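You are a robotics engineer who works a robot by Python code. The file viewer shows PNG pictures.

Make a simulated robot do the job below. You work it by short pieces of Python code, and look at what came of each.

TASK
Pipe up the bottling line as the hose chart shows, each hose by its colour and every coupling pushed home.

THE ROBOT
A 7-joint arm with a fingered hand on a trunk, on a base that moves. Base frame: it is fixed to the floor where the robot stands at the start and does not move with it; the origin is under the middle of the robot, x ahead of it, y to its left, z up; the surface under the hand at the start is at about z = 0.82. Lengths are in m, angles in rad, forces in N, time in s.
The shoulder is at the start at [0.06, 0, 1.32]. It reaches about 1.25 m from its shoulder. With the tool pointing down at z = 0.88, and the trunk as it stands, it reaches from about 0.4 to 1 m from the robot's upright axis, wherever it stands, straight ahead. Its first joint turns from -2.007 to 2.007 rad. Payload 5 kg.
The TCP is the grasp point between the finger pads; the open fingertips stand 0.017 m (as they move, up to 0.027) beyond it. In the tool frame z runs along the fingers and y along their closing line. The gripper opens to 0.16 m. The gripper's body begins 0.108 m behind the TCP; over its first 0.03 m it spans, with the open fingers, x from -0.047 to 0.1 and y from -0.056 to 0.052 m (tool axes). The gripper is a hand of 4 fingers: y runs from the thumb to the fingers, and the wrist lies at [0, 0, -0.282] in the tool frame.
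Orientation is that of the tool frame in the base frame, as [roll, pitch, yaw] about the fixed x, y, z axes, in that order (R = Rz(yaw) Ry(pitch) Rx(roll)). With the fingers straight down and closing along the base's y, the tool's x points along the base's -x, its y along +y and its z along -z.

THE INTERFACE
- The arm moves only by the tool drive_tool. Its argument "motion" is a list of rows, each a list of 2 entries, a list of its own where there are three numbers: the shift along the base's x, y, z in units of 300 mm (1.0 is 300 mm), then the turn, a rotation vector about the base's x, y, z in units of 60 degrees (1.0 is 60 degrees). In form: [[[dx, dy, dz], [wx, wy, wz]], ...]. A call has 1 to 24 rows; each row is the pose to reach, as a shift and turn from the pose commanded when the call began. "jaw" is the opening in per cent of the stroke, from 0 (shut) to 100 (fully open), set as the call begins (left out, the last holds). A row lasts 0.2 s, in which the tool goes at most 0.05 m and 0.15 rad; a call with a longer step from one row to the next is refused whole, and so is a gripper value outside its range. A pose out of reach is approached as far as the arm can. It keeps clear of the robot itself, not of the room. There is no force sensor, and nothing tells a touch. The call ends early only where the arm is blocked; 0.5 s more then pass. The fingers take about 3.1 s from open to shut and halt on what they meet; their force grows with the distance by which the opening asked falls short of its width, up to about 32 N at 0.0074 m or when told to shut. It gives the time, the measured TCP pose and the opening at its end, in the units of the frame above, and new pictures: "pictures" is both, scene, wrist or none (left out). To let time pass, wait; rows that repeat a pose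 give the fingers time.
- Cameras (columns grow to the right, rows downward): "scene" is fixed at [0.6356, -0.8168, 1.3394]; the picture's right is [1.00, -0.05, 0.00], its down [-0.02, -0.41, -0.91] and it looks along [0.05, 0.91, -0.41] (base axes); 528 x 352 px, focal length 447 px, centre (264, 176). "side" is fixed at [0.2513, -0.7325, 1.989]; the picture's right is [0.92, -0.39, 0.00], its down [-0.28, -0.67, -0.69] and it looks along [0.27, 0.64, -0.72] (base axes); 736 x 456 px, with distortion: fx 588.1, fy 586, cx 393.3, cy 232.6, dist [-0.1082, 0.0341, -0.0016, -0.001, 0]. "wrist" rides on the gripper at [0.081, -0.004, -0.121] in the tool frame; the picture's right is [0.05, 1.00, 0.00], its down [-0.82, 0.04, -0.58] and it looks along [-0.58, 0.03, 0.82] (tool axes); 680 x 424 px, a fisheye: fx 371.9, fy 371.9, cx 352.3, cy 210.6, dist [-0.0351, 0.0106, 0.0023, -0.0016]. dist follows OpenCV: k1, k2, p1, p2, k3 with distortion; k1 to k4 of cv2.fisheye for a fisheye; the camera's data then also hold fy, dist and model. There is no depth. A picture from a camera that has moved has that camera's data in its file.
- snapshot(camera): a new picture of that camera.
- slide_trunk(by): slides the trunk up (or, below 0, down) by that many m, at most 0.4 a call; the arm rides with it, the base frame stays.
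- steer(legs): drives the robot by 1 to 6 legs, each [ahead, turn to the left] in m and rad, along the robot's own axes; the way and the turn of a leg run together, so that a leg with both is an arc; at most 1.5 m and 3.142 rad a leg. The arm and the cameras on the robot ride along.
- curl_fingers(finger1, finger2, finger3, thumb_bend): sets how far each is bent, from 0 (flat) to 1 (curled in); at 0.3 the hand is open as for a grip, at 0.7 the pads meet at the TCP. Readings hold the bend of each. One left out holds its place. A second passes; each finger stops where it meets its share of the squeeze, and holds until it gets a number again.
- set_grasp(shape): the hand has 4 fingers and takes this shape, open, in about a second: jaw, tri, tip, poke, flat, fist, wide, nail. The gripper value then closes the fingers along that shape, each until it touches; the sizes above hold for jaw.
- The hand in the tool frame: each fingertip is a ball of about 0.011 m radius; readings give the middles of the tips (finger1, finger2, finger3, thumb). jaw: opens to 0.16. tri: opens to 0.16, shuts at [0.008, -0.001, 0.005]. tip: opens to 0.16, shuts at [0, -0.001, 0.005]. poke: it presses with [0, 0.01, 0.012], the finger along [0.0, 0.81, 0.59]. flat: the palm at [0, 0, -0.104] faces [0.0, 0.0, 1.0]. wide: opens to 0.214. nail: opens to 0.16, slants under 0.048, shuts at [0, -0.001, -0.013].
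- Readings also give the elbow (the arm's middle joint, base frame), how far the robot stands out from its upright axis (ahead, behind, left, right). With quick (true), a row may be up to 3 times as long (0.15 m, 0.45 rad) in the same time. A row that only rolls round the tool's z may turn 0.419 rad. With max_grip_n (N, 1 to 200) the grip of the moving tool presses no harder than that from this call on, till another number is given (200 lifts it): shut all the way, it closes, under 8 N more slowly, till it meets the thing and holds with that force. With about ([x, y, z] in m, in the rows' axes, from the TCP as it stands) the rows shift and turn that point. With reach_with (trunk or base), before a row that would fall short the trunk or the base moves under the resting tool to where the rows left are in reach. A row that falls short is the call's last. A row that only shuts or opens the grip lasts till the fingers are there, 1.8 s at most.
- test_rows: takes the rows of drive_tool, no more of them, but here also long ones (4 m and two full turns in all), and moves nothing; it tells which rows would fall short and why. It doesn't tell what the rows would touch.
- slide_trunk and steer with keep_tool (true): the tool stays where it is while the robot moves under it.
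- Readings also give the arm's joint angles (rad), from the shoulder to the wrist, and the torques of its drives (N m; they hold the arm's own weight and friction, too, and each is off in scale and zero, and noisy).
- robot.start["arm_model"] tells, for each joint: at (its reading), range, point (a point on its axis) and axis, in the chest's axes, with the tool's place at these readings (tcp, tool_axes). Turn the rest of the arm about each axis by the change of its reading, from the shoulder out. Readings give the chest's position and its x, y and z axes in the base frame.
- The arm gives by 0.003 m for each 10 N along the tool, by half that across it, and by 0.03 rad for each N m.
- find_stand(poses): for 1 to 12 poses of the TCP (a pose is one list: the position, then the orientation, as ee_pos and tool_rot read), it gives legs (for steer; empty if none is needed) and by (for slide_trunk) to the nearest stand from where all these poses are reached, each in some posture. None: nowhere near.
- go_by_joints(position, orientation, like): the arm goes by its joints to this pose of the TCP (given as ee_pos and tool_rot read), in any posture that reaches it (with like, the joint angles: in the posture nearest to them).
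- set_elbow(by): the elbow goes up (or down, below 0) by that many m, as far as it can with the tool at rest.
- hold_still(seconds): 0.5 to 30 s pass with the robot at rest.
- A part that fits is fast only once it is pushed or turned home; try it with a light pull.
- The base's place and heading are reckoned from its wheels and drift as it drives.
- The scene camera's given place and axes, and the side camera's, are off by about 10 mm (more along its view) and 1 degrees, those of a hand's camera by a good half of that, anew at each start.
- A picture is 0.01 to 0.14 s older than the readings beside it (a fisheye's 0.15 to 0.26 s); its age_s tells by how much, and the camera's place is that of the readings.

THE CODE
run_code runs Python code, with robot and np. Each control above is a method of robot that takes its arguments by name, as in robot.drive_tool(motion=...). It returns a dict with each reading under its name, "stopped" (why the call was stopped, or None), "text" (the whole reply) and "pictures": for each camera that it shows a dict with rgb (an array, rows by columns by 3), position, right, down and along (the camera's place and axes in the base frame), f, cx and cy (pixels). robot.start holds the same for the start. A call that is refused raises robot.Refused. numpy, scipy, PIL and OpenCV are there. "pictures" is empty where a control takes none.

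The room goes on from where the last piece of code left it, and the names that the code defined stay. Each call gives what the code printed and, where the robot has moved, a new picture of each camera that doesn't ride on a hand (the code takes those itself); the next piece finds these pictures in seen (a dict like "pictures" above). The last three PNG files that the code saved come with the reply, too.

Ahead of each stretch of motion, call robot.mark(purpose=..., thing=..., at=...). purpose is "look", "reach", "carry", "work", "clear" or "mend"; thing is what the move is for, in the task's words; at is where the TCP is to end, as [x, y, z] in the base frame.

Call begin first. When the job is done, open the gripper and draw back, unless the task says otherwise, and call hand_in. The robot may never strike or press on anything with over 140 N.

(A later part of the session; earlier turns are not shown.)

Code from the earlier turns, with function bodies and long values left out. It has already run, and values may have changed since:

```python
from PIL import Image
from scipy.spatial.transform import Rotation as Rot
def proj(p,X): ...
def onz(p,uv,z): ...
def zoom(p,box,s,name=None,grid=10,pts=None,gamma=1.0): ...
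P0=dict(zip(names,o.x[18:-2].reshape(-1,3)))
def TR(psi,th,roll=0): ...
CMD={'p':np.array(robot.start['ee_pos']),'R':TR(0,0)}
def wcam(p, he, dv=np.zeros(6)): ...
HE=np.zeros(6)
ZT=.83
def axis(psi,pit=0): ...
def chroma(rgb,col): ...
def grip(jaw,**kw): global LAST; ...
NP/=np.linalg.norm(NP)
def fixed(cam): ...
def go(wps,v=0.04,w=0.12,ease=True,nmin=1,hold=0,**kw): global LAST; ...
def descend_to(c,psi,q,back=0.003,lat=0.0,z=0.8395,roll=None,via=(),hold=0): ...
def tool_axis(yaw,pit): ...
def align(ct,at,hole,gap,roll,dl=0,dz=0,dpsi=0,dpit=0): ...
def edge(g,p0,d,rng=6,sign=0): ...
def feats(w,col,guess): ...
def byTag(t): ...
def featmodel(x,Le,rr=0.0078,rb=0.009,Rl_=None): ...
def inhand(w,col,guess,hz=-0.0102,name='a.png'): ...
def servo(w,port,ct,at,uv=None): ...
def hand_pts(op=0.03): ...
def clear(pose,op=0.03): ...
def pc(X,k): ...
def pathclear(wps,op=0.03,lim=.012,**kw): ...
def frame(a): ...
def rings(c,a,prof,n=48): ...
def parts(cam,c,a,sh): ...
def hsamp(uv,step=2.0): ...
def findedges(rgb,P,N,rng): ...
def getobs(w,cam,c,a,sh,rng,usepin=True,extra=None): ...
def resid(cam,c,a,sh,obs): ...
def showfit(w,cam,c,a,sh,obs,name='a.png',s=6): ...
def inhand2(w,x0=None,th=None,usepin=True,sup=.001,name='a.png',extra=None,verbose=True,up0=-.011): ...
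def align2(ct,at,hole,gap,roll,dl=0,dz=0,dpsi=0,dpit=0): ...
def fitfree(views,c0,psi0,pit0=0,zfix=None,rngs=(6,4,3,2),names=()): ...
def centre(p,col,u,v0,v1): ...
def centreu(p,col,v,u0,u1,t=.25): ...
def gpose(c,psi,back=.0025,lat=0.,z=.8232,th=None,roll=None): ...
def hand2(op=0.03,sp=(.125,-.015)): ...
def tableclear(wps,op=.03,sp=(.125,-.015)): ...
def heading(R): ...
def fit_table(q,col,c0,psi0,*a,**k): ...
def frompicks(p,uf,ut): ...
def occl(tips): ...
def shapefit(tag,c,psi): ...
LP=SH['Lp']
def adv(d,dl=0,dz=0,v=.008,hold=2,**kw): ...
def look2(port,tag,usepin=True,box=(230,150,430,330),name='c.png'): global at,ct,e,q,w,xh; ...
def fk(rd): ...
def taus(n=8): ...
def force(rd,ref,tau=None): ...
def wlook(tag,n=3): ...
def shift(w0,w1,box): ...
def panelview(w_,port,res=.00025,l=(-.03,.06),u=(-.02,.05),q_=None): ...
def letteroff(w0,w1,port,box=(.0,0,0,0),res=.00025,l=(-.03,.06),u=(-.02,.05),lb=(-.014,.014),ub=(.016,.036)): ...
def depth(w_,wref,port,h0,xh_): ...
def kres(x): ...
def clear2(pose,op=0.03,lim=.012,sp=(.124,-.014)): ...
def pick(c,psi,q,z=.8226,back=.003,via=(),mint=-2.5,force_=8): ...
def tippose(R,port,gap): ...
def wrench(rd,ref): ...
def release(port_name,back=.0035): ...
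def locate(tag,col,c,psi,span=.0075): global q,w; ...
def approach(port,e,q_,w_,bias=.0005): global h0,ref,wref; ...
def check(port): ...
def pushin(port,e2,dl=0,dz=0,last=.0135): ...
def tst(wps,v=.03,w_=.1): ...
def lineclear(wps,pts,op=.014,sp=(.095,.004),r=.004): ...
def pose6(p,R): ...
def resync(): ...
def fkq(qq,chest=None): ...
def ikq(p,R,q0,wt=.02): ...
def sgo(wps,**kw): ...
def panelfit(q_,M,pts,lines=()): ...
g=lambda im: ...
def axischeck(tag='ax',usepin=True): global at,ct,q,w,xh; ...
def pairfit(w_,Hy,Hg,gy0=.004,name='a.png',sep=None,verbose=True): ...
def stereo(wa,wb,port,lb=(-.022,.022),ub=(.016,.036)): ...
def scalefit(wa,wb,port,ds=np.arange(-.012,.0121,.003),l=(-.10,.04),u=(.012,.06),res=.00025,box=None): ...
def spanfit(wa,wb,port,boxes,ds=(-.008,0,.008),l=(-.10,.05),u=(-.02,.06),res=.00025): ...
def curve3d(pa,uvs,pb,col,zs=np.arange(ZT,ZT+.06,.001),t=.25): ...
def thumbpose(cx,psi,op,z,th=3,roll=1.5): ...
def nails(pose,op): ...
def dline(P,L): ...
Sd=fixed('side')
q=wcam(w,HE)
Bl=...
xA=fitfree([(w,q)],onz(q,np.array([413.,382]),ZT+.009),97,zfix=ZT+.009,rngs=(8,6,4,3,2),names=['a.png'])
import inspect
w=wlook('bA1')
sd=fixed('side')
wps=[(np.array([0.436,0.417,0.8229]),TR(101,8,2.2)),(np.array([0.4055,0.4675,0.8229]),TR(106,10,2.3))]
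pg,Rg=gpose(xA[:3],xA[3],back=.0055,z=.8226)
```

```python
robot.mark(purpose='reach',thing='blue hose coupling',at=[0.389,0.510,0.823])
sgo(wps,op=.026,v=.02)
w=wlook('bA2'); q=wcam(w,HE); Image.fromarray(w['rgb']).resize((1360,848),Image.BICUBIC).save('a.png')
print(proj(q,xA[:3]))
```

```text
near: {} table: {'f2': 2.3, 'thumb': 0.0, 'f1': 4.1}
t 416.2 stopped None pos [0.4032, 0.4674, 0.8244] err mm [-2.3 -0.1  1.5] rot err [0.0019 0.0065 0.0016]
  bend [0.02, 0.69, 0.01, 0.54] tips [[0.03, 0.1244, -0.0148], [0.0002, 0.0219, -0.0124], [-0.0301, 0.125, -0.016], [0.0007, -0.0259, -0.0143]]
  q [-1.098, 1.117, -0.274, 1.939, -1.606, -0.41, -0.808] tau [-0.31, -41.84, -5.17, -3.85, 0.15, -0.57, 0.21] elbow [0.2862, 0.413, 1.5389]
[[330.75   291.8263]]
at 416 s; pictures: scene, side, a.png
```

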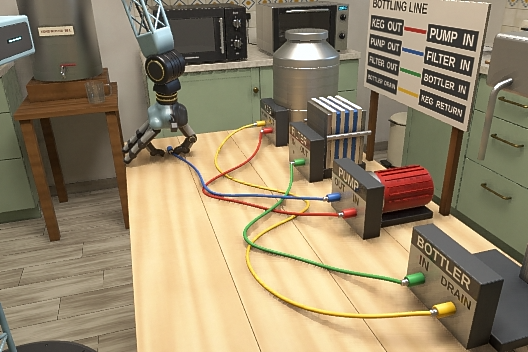

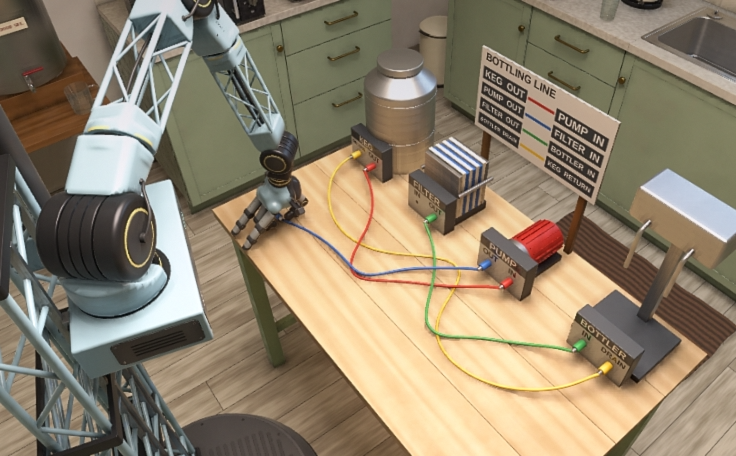

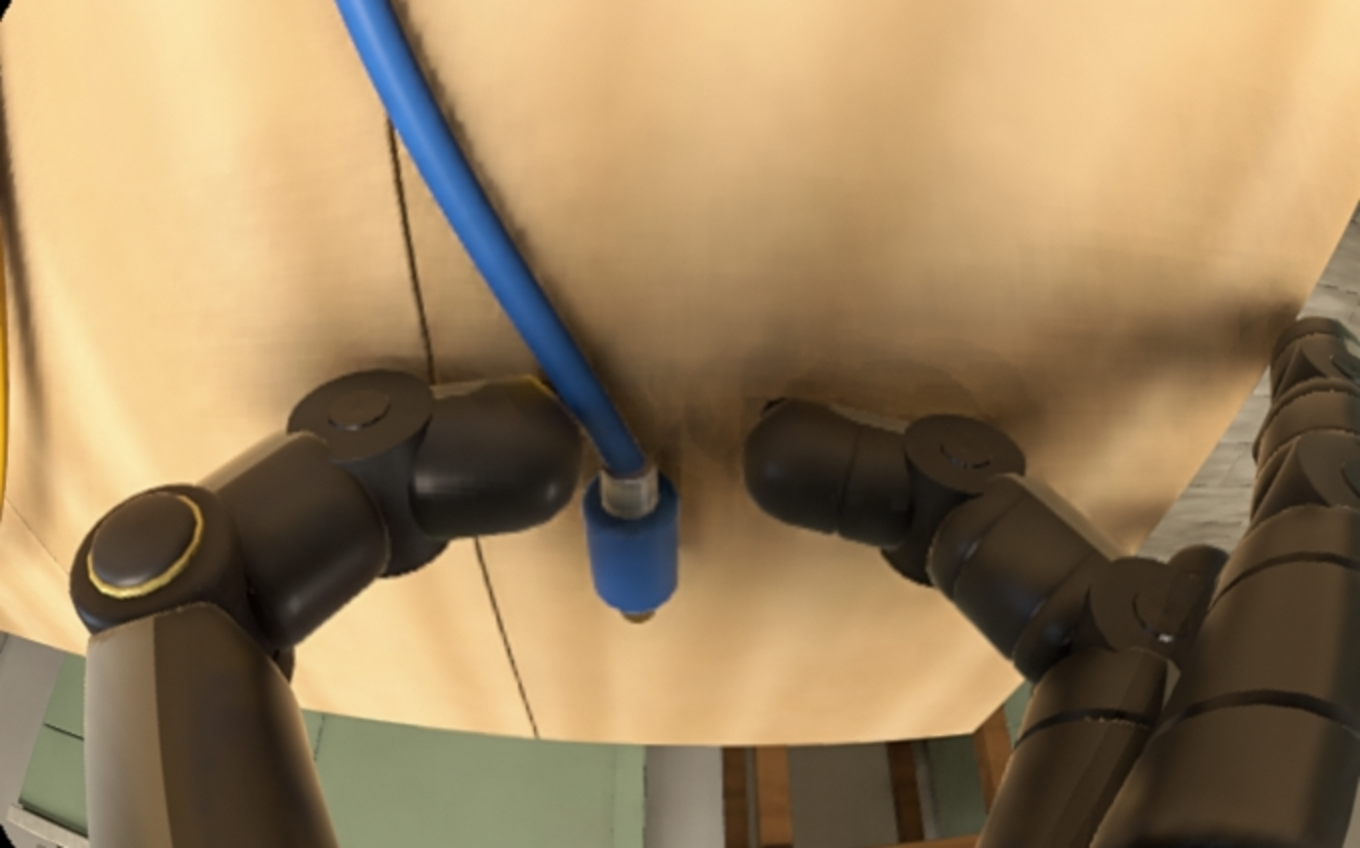

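```python
c0=onz(q,(316,272),.8294); print(c0)
xA=fitfree([(w,q)],c0,103,0,zfix=.8294,names=['a.png']); print(xA, q['tcp'])
pg,Rg=gpose(xA[:3],xA[3],back=.0055,z=.8226); print(pg)
```

```text
[0.4006 0.5    0.8294]
[  0.4008   0.4992   0.8296 107.2034   0.1377] [0.4032 0.4672 0.8238]
[0.3998 0.4955 0.8226]
at 416 s; pictures: a.png
```

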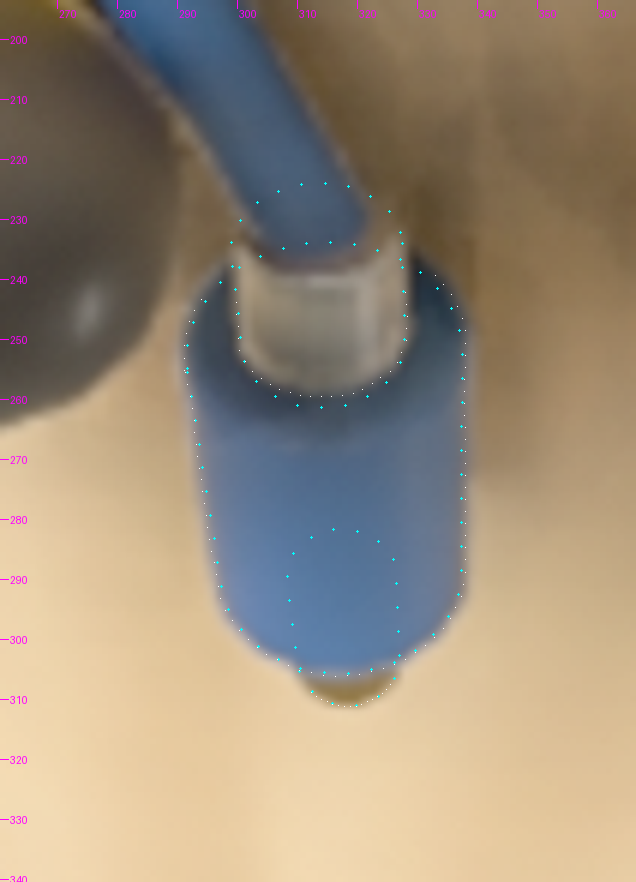

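```python
a_=axis(xA[3])
pg,Rg=gpose(xA[:3],xA[3],back=.0045,z=.8228)
wps=[(pg-a_*.020+[0.0015,0,.0004],Rg),(pg,Rg)]
print(wps[0][0]-CMD['p'])
sgo(wps,op=.026,v=.012,hold=1)
w0=wlook('bA3'); q=wcam(w0,HE); Image.fromarray(w0['rgb']).resize((1360,848),Image.BICUBIC).save('b.png')
ct,at,xh=inhand2(w0,x0=[.002,-.001,.008,0,0],sup=.0006)
```

```text
[0.0015 0.0098 0.0003]
near: {} table: {'f2': 2.2, 'thumb': -0.1, 'f1': 4.0}
t 417.4 stopped None pos [0.3979, 0.4973, 0.8226] err mm [-1.6  0.8 -0.2] rot err [0.0026 0.0037 0.0021]
  bend [0.02, 0.69, 0.01, 0.54] tips [[0.03, 0.1244, -0.0148], [0.0002, 0.0219, -0.0124], [-0.0301, 0.125, -0.016], [0.0007, -0.0259, -0.0143]]
  q [-1.143, 1.129, -0.286, 1.888, -1.681, -0.421, -0.705] tau [-0.13, -41.7, -5.15, -4.01, -0.08, -0.48, 0.27] elbow [0.2707, 0.4232, 1.5346]
in hand fwd,left,up [-1.4  0.3  7.9] yaw 3.0 pitch -33.6 tip [23.8  1.6 -8.9] res 0.36 [57, 0, 13]
at 417 s; pictures: scene, side, b.png, a.png
```

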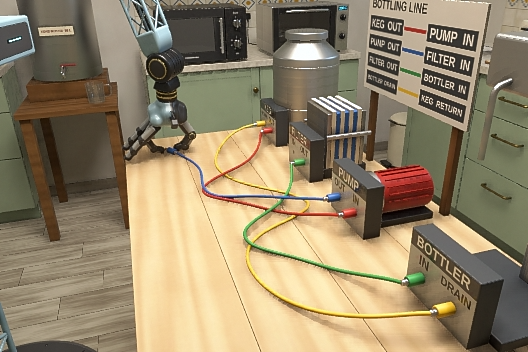

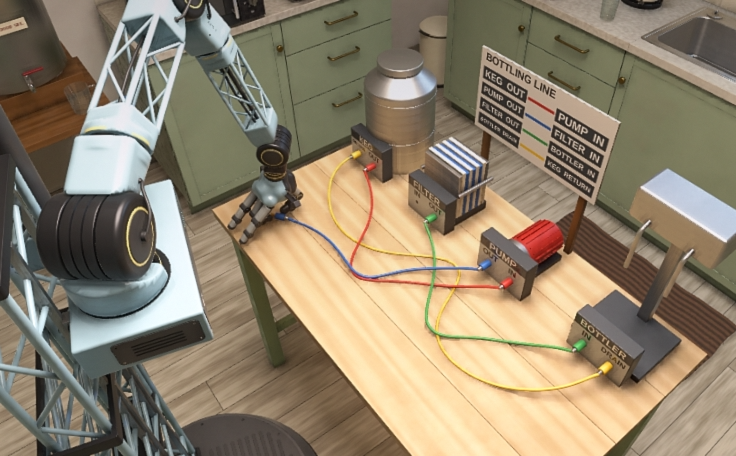

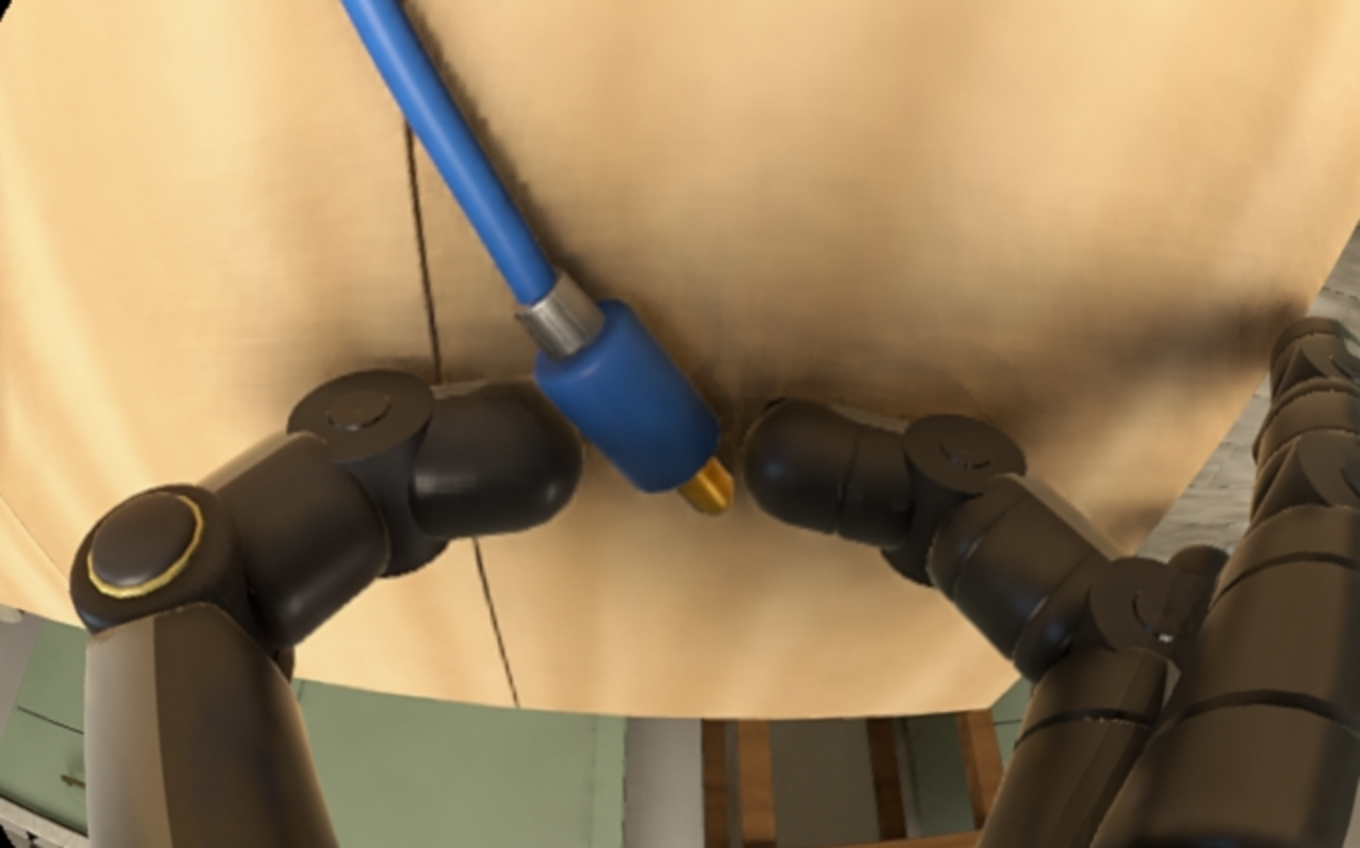

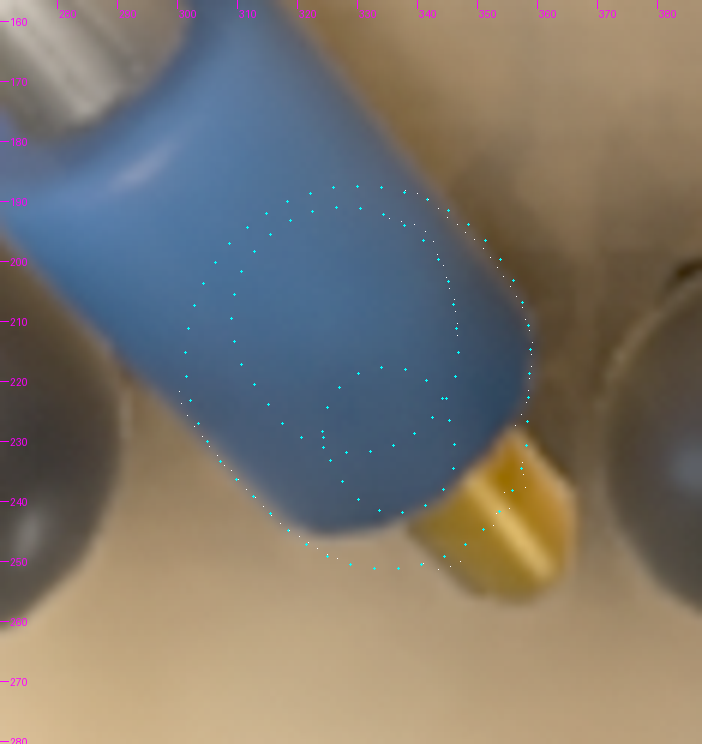

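```python
c0=onz(q,(313,199),.8294); print(c0)
xA=fitfree([(w0,q)],c0,135,0,zfix=.8294,rngs=(10,6,4,3,2),names=['a.png']); print(xA, q['tcp'])
ct,at,xh=inhand2(w0,x0=[-.008,-.003,.007,28,0],sup=.0006,name='b.png')
for ps in (107.2,120,135): print(ps,gpose(xA[:3],ps,back=.0045,z=.8228)[0])
print(CMD['p'])
```

```text
[0.4081 0.4886 0.8294]
[  0.4073   0.4883   0.8297 138.0618   0.2271] [0.3986 0.4969 0.823 ]
in hand fwd,left,up [-13.3  -5.5   9.3] yaw 31.5 pitch -0.6 tip [12.4 10.2  9. ] res 0.25 [94, 29, 28]
107.2 [0.406  0.4856 0.8228]
120 [0.4066 0.4854 0.8228]
135 [0.4074 0.4853 0.8228]
[0.3995 0.4965 0.8228]
at 417 s; pictures: a.png, b.png
```

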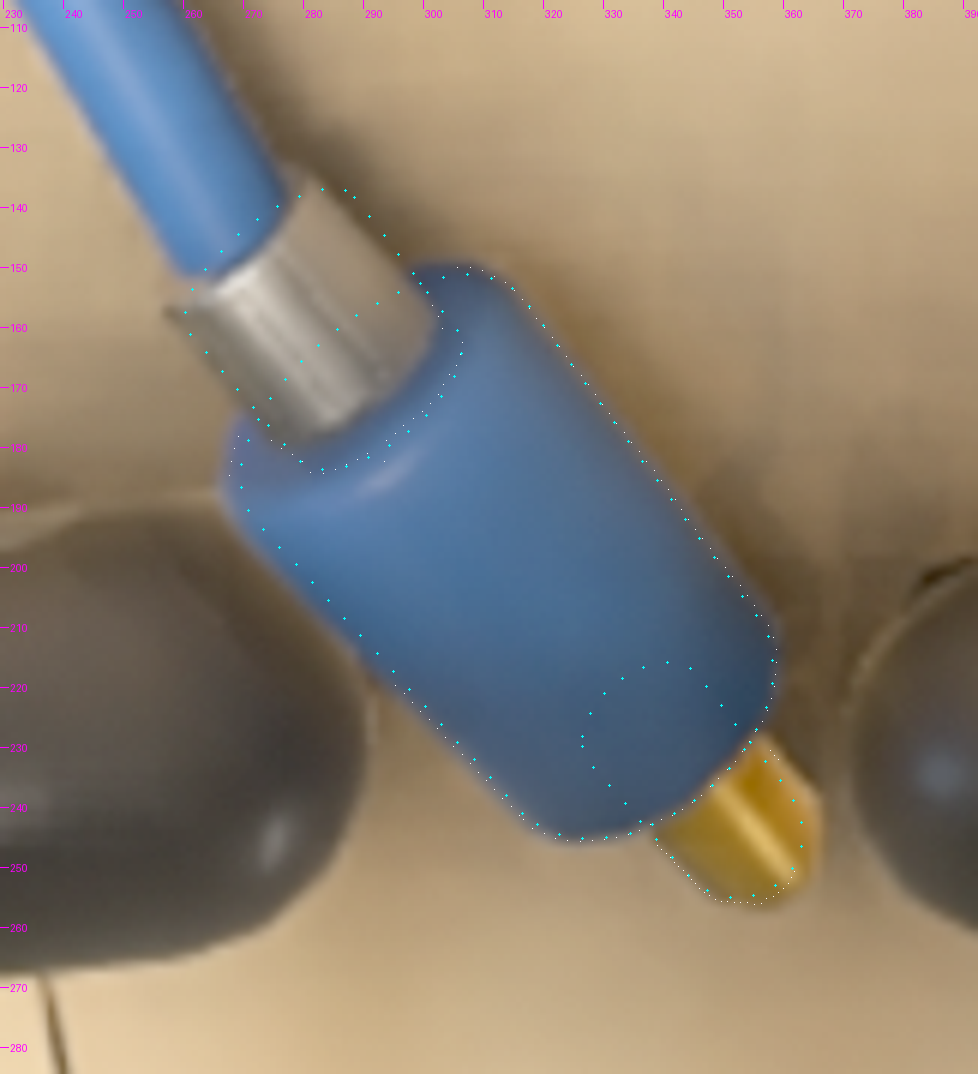

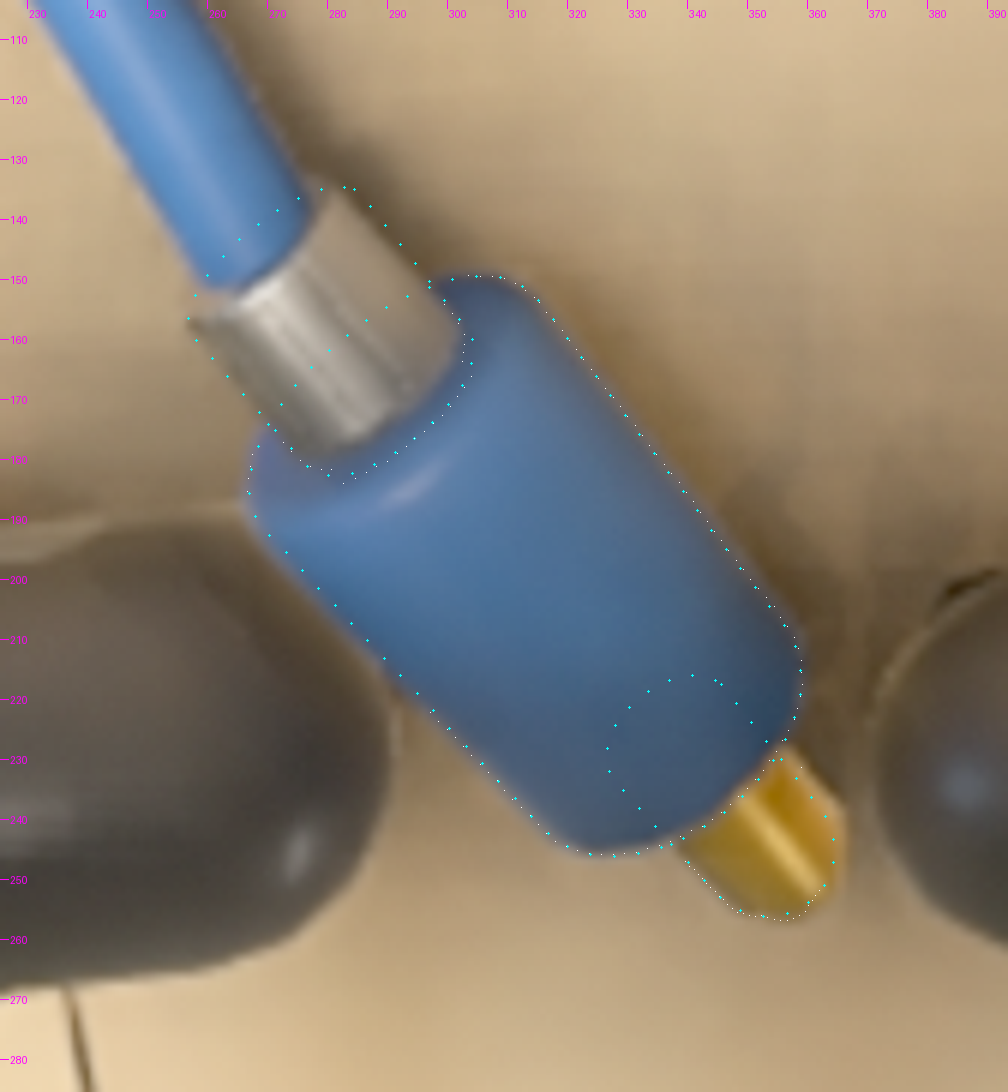

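```python
def Rz(d): return Rot.from_euler('z',d,degrees=True).as_matrix()
ps0=107.2; ps1=137.
Cw=CMD['p']+Rz(ps0)@np.array([-.0133,-.0055,0])
p1=Cw-Rz(ps1)@np.array([.001,-.0029,0]); p1[2]=.8228
th0=CMD['p']+Rz(ps0)@np.array([-.0025,-.0259,0]); th1=p1+Rz(ps1)@np.array([-.0025,-.0259,0])
pm=.5*(th0+th1)-Rz(122)@np.array([-.0025,-.0259,0])
wps=[(pm,TR(122,10,2.3)),(p1,TR(ps1,10,2.3))]
print(th0,th1,p1,tst(wps))
sgo(wps,op=.026,v=.012,w=.11,hold=1)
w0=wlook('bA4'); q=wcam(w0,HE); Image.fromarray(w0['rgb']).resize((1360,848),Image.BICUBIC).save('b.png')
ct,at,xh=inhand2(w0,x0=[.001,-.003,.009,0,0],sup=.0006)
```

```text
[0.425  0.5017 0.8228] [0.427  0.4998 0.8228] [0.4075 0.4826 0.8228] every row is in reach
near: {} table: {'f2': 2.2, 'thumb': -0.1, 'f1': 4.0}
t 419.1 stopped None pos [0.4079, 0.4827, 0.8218] err mm [ 0.4  0.1 -1. ] rot err [ 0.0013 -0.0003  0.0004]
  bend [0.02, 0.69, 0.01, 0.54] tips [[0.03, 0.1244, -0.0148], [0.0002, 0.0219, -0.0124], [-0.0301, 0.125, -0.016], [0.0007, -0.0259, -0.0143]]
  q [-1.141, 1.141, -0.328, 1.841, -1.916, -0.511, -1.0] tau [-1.31, -41.88, -6.59, -4.42, -0.07, -0.48, 0.25] elbow [0.2734, 0.4221, 1.5258]
in hand fwd,left,up [-1.  -3.1  8.8] yaw 4.5 pitch 3.3 tip [29.1 -0.8 10.5] res 0.21 [95, 34, 30]
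at 419 s; pictures: scene, side, b.png, a.png
```

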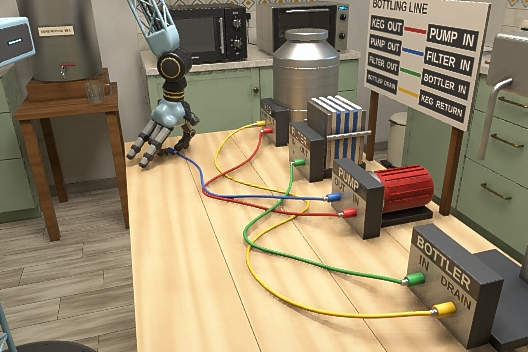

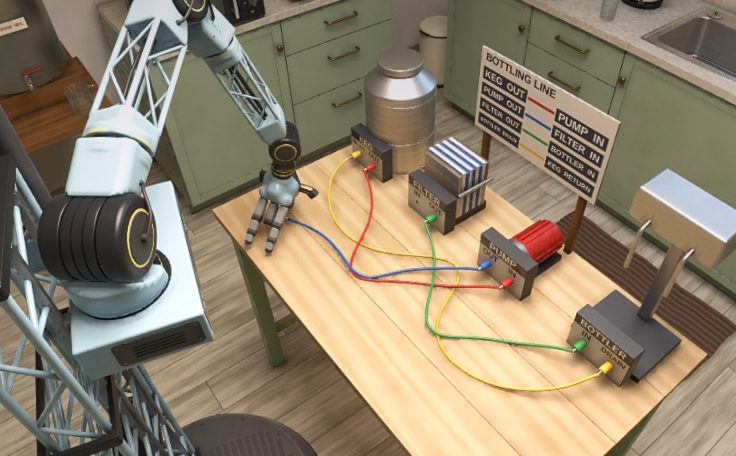

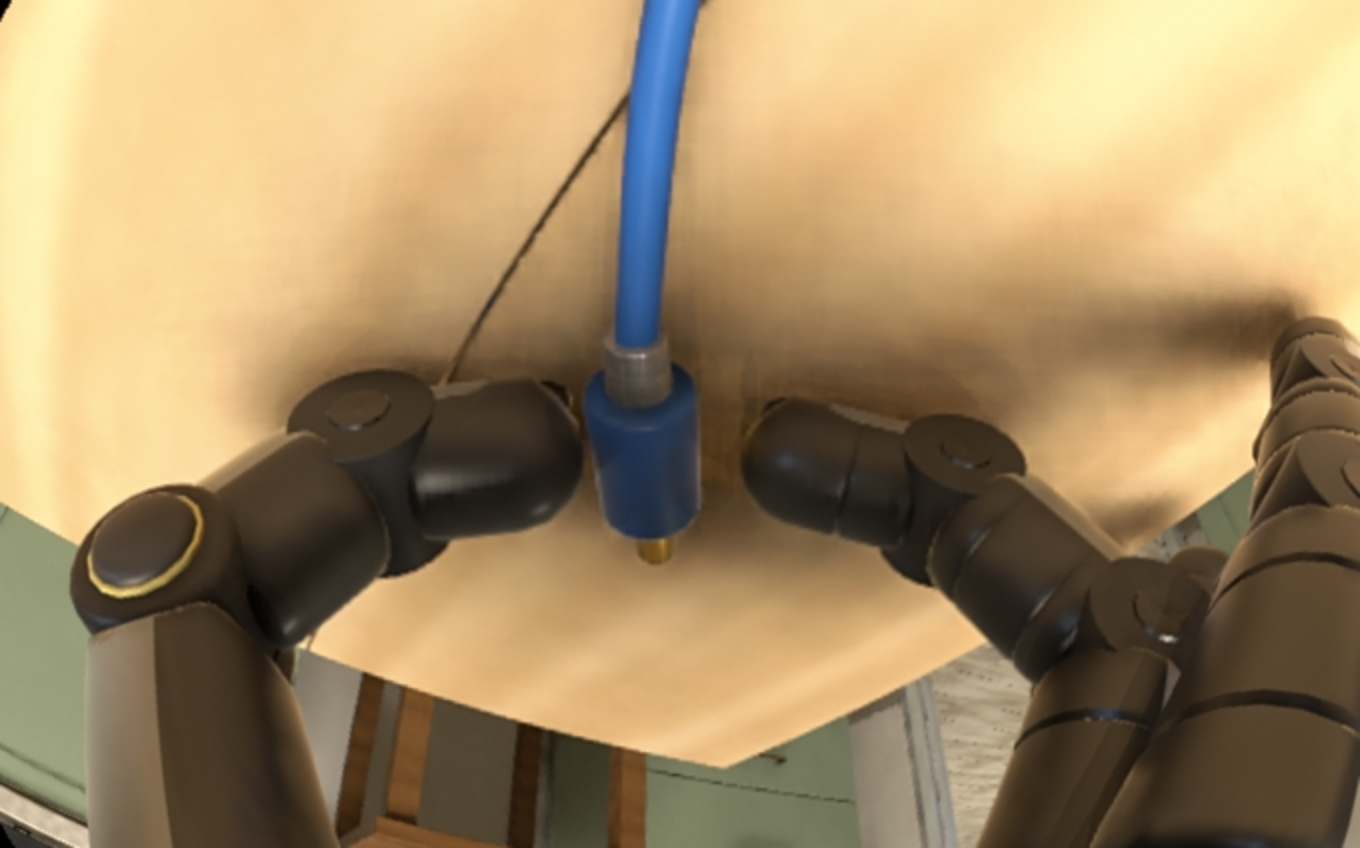

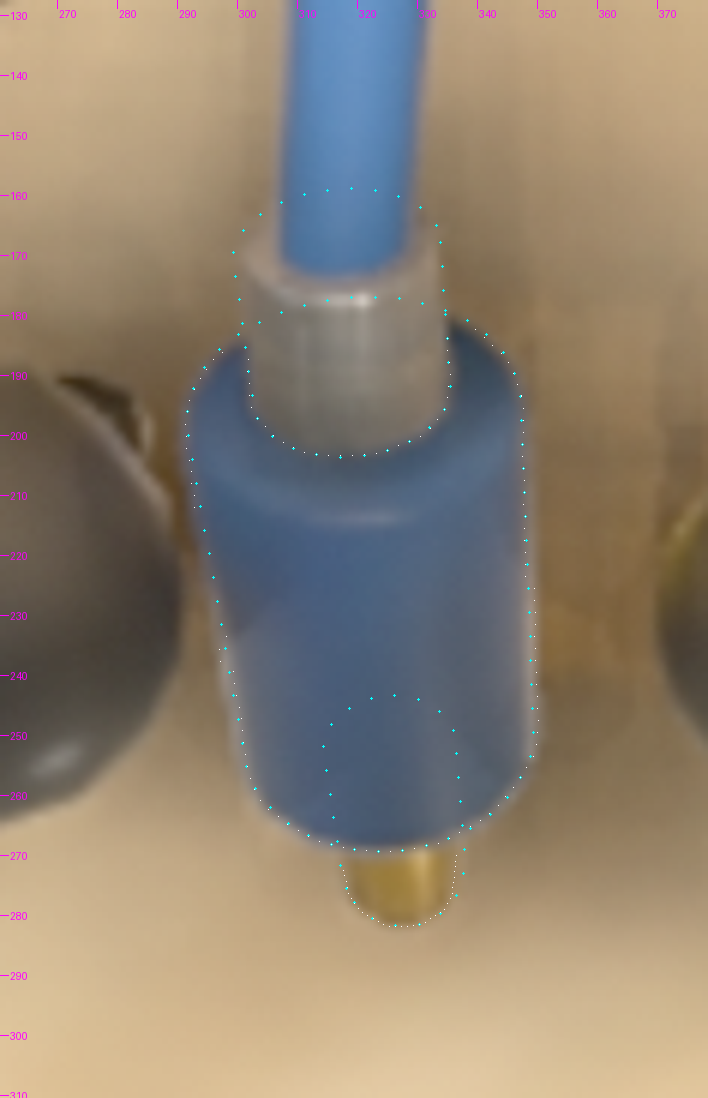

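```python
ps1=139.5
go([(CMD['p']-axis(137)*.002+[0,0,.0002],TR(ps1,10,2.3))],hold=1)
grip(0,max_grip_n=8)
w0=wlook('bA5'); Image.fromarray(w0['rgb']).resize((1360,848),Image.BICUBIC).save('b.png')
ct,at,xh=inhand2(w0,x0=[.001,-.001,.0098,0,1],sup=.0004)
```

```text
t 419.8 stopped None pos [0.4091, 0.4817, 0.8235] err mm [0.2 0.5 0.5] rot err [0.0005 0.0004 0.0019]
  bend [0.02, 0.69, 0.01, 0.54] tips [[0.03, 0.1244, -0.0148], [0.0002, 0.0219, -0.0124], [-0.0301, 0.125, -0.016], [0.0007, -0.0259, -0.0143]]
  q [-1.141, 1.143, -0.332, 1.836, -1.939, -0.52, -1.026] tau [-0.23, -42.54, -5.74, -4.02, -0.04, -0.39, 0.12] elbow [0.2726, 0.4222, 1.5261]
t 421.3 stopped None pos [0.4088, 0.4814, 0.8237] err mm [-0.1  0.2  0.7] rot err [-0.0011  0.003  -0.0016]
  bend [0.11, 0.73, 0.12, 0.57] tips [[0.0298, 0.114, -0.0059], [-0.0003, 0.0146, -0.0116], [-0.0295, 0.1134, -0.0045], [-0.0002, -0.02, -0.015]]
  q [-1.141, 1.143, -0.333, 1.836, -1.941, -0.522, -1.021] tau [-1.21, -42.07, -6.67, -5.37, -0.06, -0.21, 0.16] elbow [0.2697, 0.4217, 1.5244]
  width 0.0128
in hand fwd,left,up [ 0.7 -1.6  8.8] yaw 3.3 pitch 3.2 tip [30.8  0.2 10.5] res 0.19 [42, 33, 30]
at 421 s; pictures: scene, side, b.png, a.png
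```

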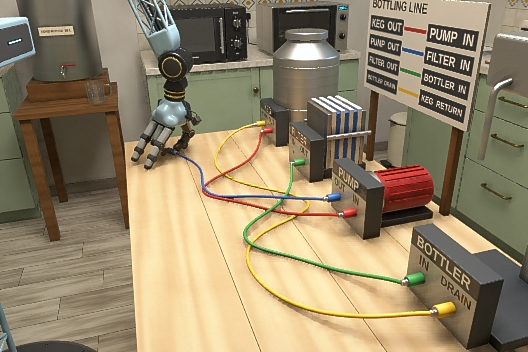

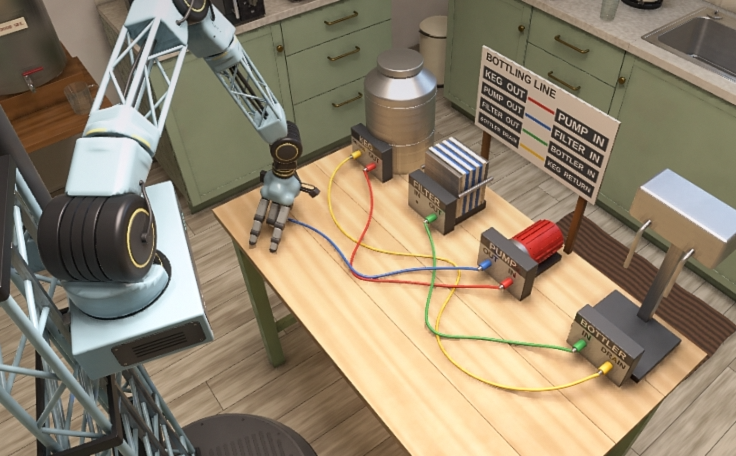

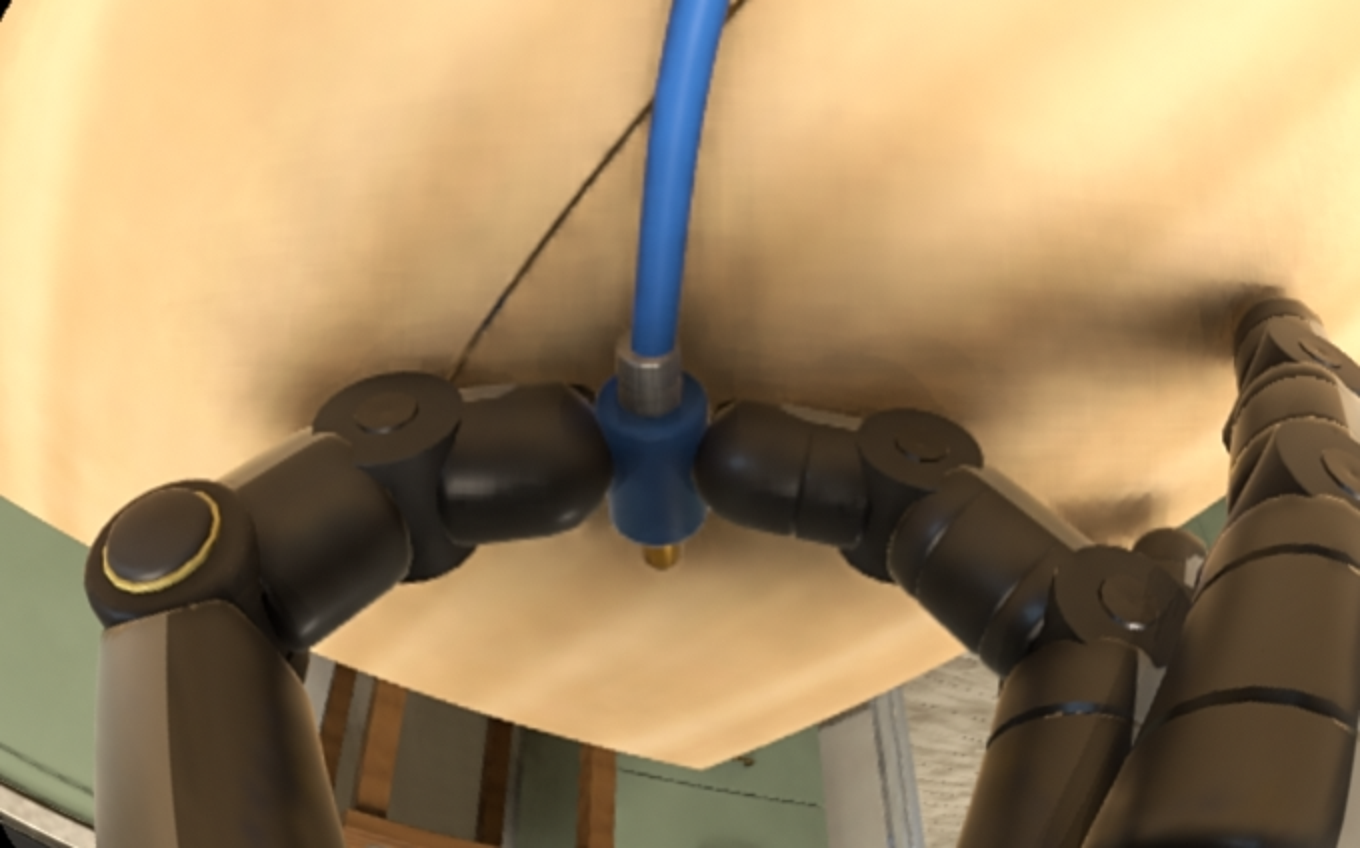

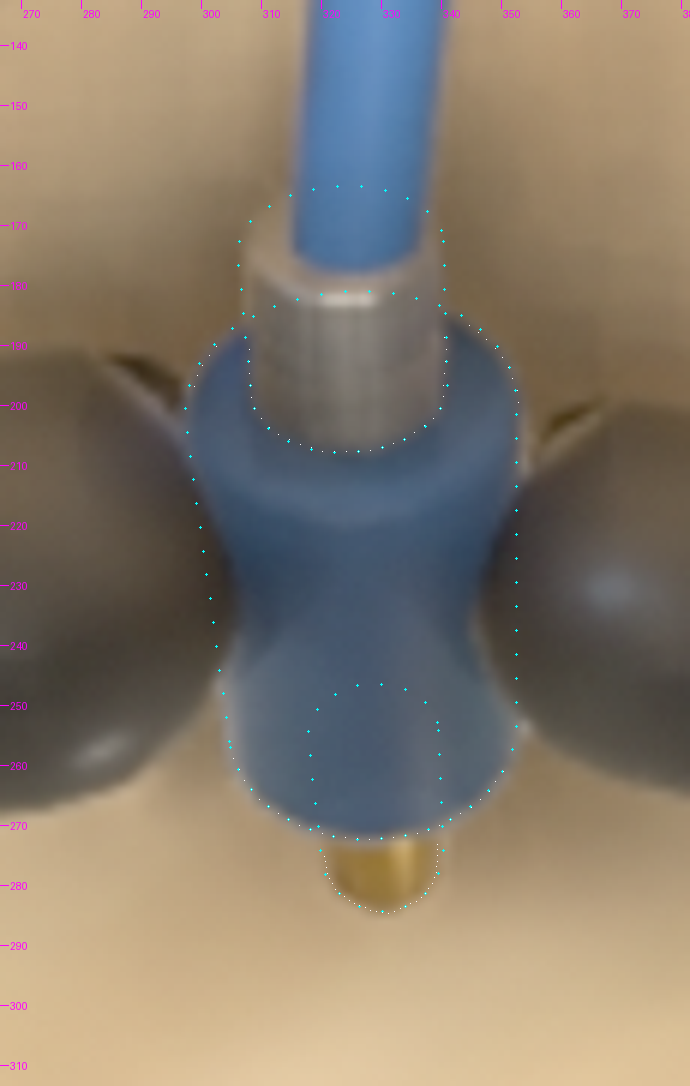

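```python
PORT='fil_in'
robot.mark(purpose='carry',thing='blue hose coupling to FILTER IN',at=[0.75,0.346,0.86])
p=CMD['p'].copy()
sgo([(p+[0.001,-0.001,.012],CMD['R']),(p+[.012,-.010,.055],TR(134,10,2.3))],op=.014,sp=(.114,-.005),v=.012,hold=1)
w=wlook('bA6'); Image.fromarray(w['rgb']).resize((1360,848),Image.BICUBIC).save('b.png')
ct,at,xh=inhand2(w,x0=[.001,-.001,.0098,2,2],sup=.0004)
```

```text
near: {} table: {'f1': 1.1}
t 422.9 stopped None pos [0.4203, 0.4725, 0.8789] err mm [-0.6  1.3  0.9] rot err [ 0.0007  0.0031 -0.0048]
  bend [0.27, 0.73, 0.22, 0.57] tips [[0.0304, 0.0953, 0.004], [0.0004, 0.015, -0.0108], [-0.0297, 0.0998, 0.0031], [0.0001, -0.0205, -0.014]]
  q [-1.157, 1.047, -0.387, 1.902, -1.958, -0.56, -0.934] tau [-0.91, -39.96, -7.45, -4.6, -0.09, -0.54, 0.21] elbow [0.262, 0.4068, 1.5715]
in hand fwd,left,up [-0.3 -1.4  8.8] yaw 3.5 pitch 4.6 tip [29.8  0.4 11.3] res 0.20 [45, 35, 30]
at 423 s; pictures: scene, side, b.png, a.png
```

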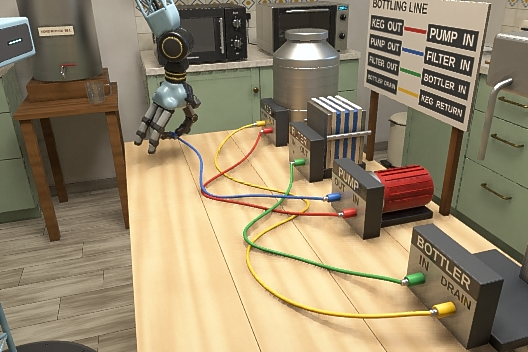

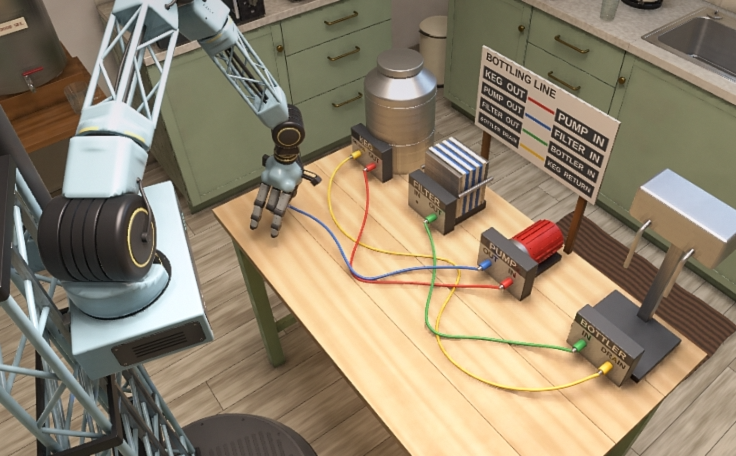

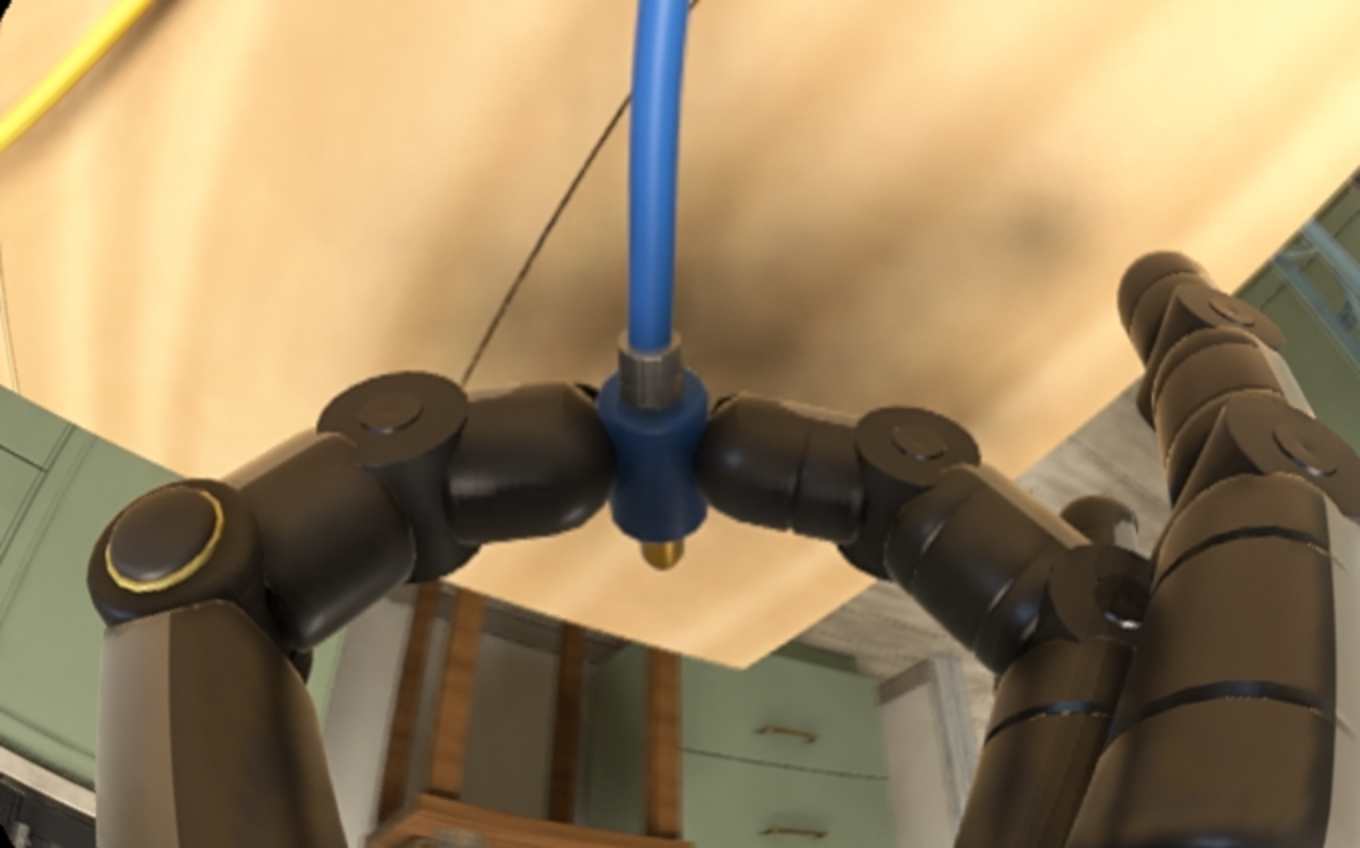

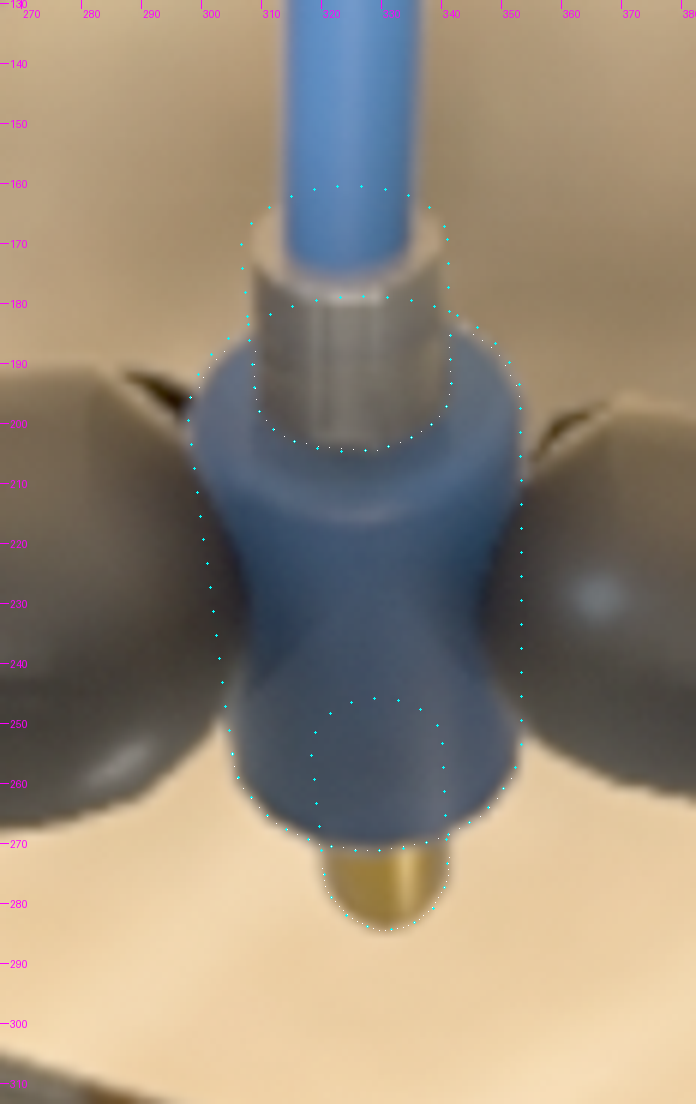

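```python
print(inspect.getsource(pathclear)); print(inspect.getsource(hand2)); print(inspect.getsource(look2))
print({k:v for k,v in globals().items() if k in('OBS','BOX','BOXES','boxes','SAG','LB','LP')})
sv=dict(CMD)
for dp in (0,2,4):
  for ro in (-2,-6,-10):
    pe,Re=align2(ct,at,P0[PORT],-LP,ro,dpit=dp)
    CMD['p'],CMD['R']=pe-NP*.02,Re
    print(dp,ro,np.round(pe,4),pathclear([(pe,Re)],op=.014,sp=(.125,-.015)),tableclear([(pe,Re)],.014))
CMD.update(sv)
```

```text
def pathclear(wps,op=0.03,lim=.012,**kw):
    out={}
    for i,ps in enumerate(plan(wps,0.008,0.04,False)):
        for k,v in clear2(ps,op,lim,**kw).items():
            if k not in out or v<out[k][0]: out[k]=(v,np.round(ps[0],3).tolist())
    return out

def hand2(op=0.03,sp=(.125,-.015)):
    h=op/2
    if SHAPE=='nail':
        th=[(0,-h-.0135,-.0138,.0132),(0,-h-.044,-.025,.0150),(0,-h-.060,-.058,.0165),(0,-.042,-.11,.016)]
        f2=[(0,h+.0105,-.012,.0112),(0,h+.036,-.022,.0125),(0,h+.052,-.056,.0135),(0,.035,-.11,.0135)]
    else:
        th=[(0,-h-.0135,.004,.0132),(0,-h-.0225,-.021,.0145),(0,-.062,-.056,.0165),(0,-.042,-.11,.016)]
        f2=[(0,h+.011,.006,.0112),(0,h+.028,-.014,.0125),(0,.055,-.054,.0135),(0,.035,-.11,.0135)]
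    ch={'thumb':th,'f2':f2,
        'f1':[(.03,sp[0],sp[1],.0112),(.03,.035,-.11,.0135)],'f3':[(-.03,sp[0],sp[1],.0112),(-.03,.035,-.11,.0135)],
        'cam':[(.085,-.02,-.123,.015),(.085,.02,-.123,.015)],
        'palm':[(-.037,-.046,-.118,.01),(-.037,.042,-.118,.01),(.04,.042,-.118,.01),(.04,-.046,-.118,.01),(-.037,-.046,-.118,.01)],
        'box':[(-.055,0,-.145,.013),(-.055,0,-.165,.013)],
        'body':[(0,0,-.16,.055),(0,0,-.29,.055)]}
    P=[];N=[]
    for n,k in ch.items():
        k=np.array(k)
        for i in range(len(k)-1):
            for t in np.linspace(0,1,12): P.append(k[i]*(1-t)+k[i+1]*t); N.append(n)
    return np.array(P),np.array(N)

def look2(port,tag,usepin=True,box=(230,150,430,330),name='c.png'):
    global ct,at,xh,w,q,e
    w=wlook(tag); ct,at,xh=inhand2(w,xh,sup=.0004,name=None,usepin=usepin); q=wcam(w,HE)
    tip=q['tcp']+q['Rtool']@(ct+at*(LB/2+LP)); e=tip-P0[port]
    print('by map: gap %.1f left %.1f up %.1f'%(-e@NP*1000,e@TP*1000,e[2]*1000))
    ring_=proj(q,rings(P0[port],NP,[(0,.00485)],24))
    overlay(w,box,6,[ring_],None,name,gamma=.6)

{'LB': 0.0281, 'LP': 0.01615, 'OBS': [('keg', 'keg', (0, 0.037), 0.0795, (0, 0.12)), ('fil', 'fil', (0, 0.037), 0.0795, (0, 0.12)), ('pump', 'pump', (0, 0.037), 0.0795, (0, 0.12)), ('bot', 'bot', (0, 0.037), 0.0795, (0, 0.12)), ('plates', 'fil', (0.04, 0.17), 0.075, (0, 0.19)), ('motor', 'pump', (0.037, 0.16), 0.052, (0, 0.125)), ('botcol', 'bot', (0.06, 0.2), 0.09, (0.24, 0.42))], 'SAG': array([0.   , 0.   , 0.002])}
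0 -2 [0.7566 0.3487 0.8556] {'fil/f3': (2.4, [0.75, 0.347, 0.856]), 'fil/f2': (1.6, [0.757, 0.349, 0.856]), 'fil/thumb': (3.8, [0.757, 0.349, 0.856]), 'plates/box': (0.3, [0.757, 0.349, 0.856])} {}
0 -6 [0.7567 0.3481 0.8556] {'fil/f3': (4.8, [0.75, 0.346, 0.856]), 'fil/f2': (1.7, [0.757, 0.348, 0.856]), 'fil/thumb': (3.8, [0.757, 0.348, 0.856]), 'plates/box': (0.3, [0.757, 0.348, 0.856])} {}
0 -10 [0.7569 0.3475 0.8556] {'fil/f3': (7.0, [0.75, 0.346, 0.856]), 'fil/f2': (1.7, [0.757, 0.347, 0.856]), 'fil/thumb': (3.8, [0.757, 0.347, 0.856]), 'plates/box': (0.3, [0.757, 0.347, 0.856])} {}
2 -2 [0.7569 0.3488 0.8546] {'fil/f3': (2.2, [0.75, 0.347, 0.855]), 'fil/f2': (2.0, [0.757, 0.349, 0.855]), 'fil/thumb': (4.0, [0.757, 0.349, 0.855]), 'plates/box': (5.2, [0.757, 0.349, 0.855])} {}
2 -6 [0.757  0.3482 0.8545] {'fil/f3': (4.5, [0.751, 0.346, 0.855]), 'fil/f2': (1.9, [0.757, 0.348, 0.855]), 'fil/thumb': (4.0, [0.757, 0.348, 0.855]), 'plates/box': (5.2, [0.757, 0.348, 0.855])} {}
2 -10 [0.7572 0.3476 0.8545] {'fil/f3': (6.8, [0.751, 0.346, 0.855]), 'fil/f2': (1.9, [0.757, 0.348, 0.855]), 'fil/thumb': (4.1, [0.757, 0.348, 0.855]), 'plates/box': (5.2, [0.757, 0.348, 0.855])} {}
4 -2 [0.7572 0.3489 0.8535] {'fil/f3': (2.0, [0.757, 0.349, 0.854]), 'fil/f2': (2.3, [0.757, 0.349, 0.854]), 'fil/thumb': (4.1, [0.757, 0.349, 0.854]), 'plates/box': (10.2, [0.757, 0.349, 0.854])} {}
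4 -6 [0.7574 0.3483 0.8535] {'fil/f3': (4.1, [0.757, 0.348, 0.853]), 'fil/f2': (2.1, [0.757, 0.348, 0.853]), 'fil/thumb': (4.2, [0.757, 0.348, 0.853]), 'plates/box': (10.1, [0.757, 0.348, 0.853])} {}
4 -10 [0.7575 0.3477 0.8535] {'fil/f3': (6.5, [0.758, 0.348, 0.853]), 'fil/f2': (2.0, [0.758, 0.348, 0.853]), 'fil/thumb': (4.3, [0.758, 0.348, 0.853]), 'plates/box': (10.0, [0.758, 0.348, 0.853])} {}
at 423 s; pictures: none, as the robot has not moved
```

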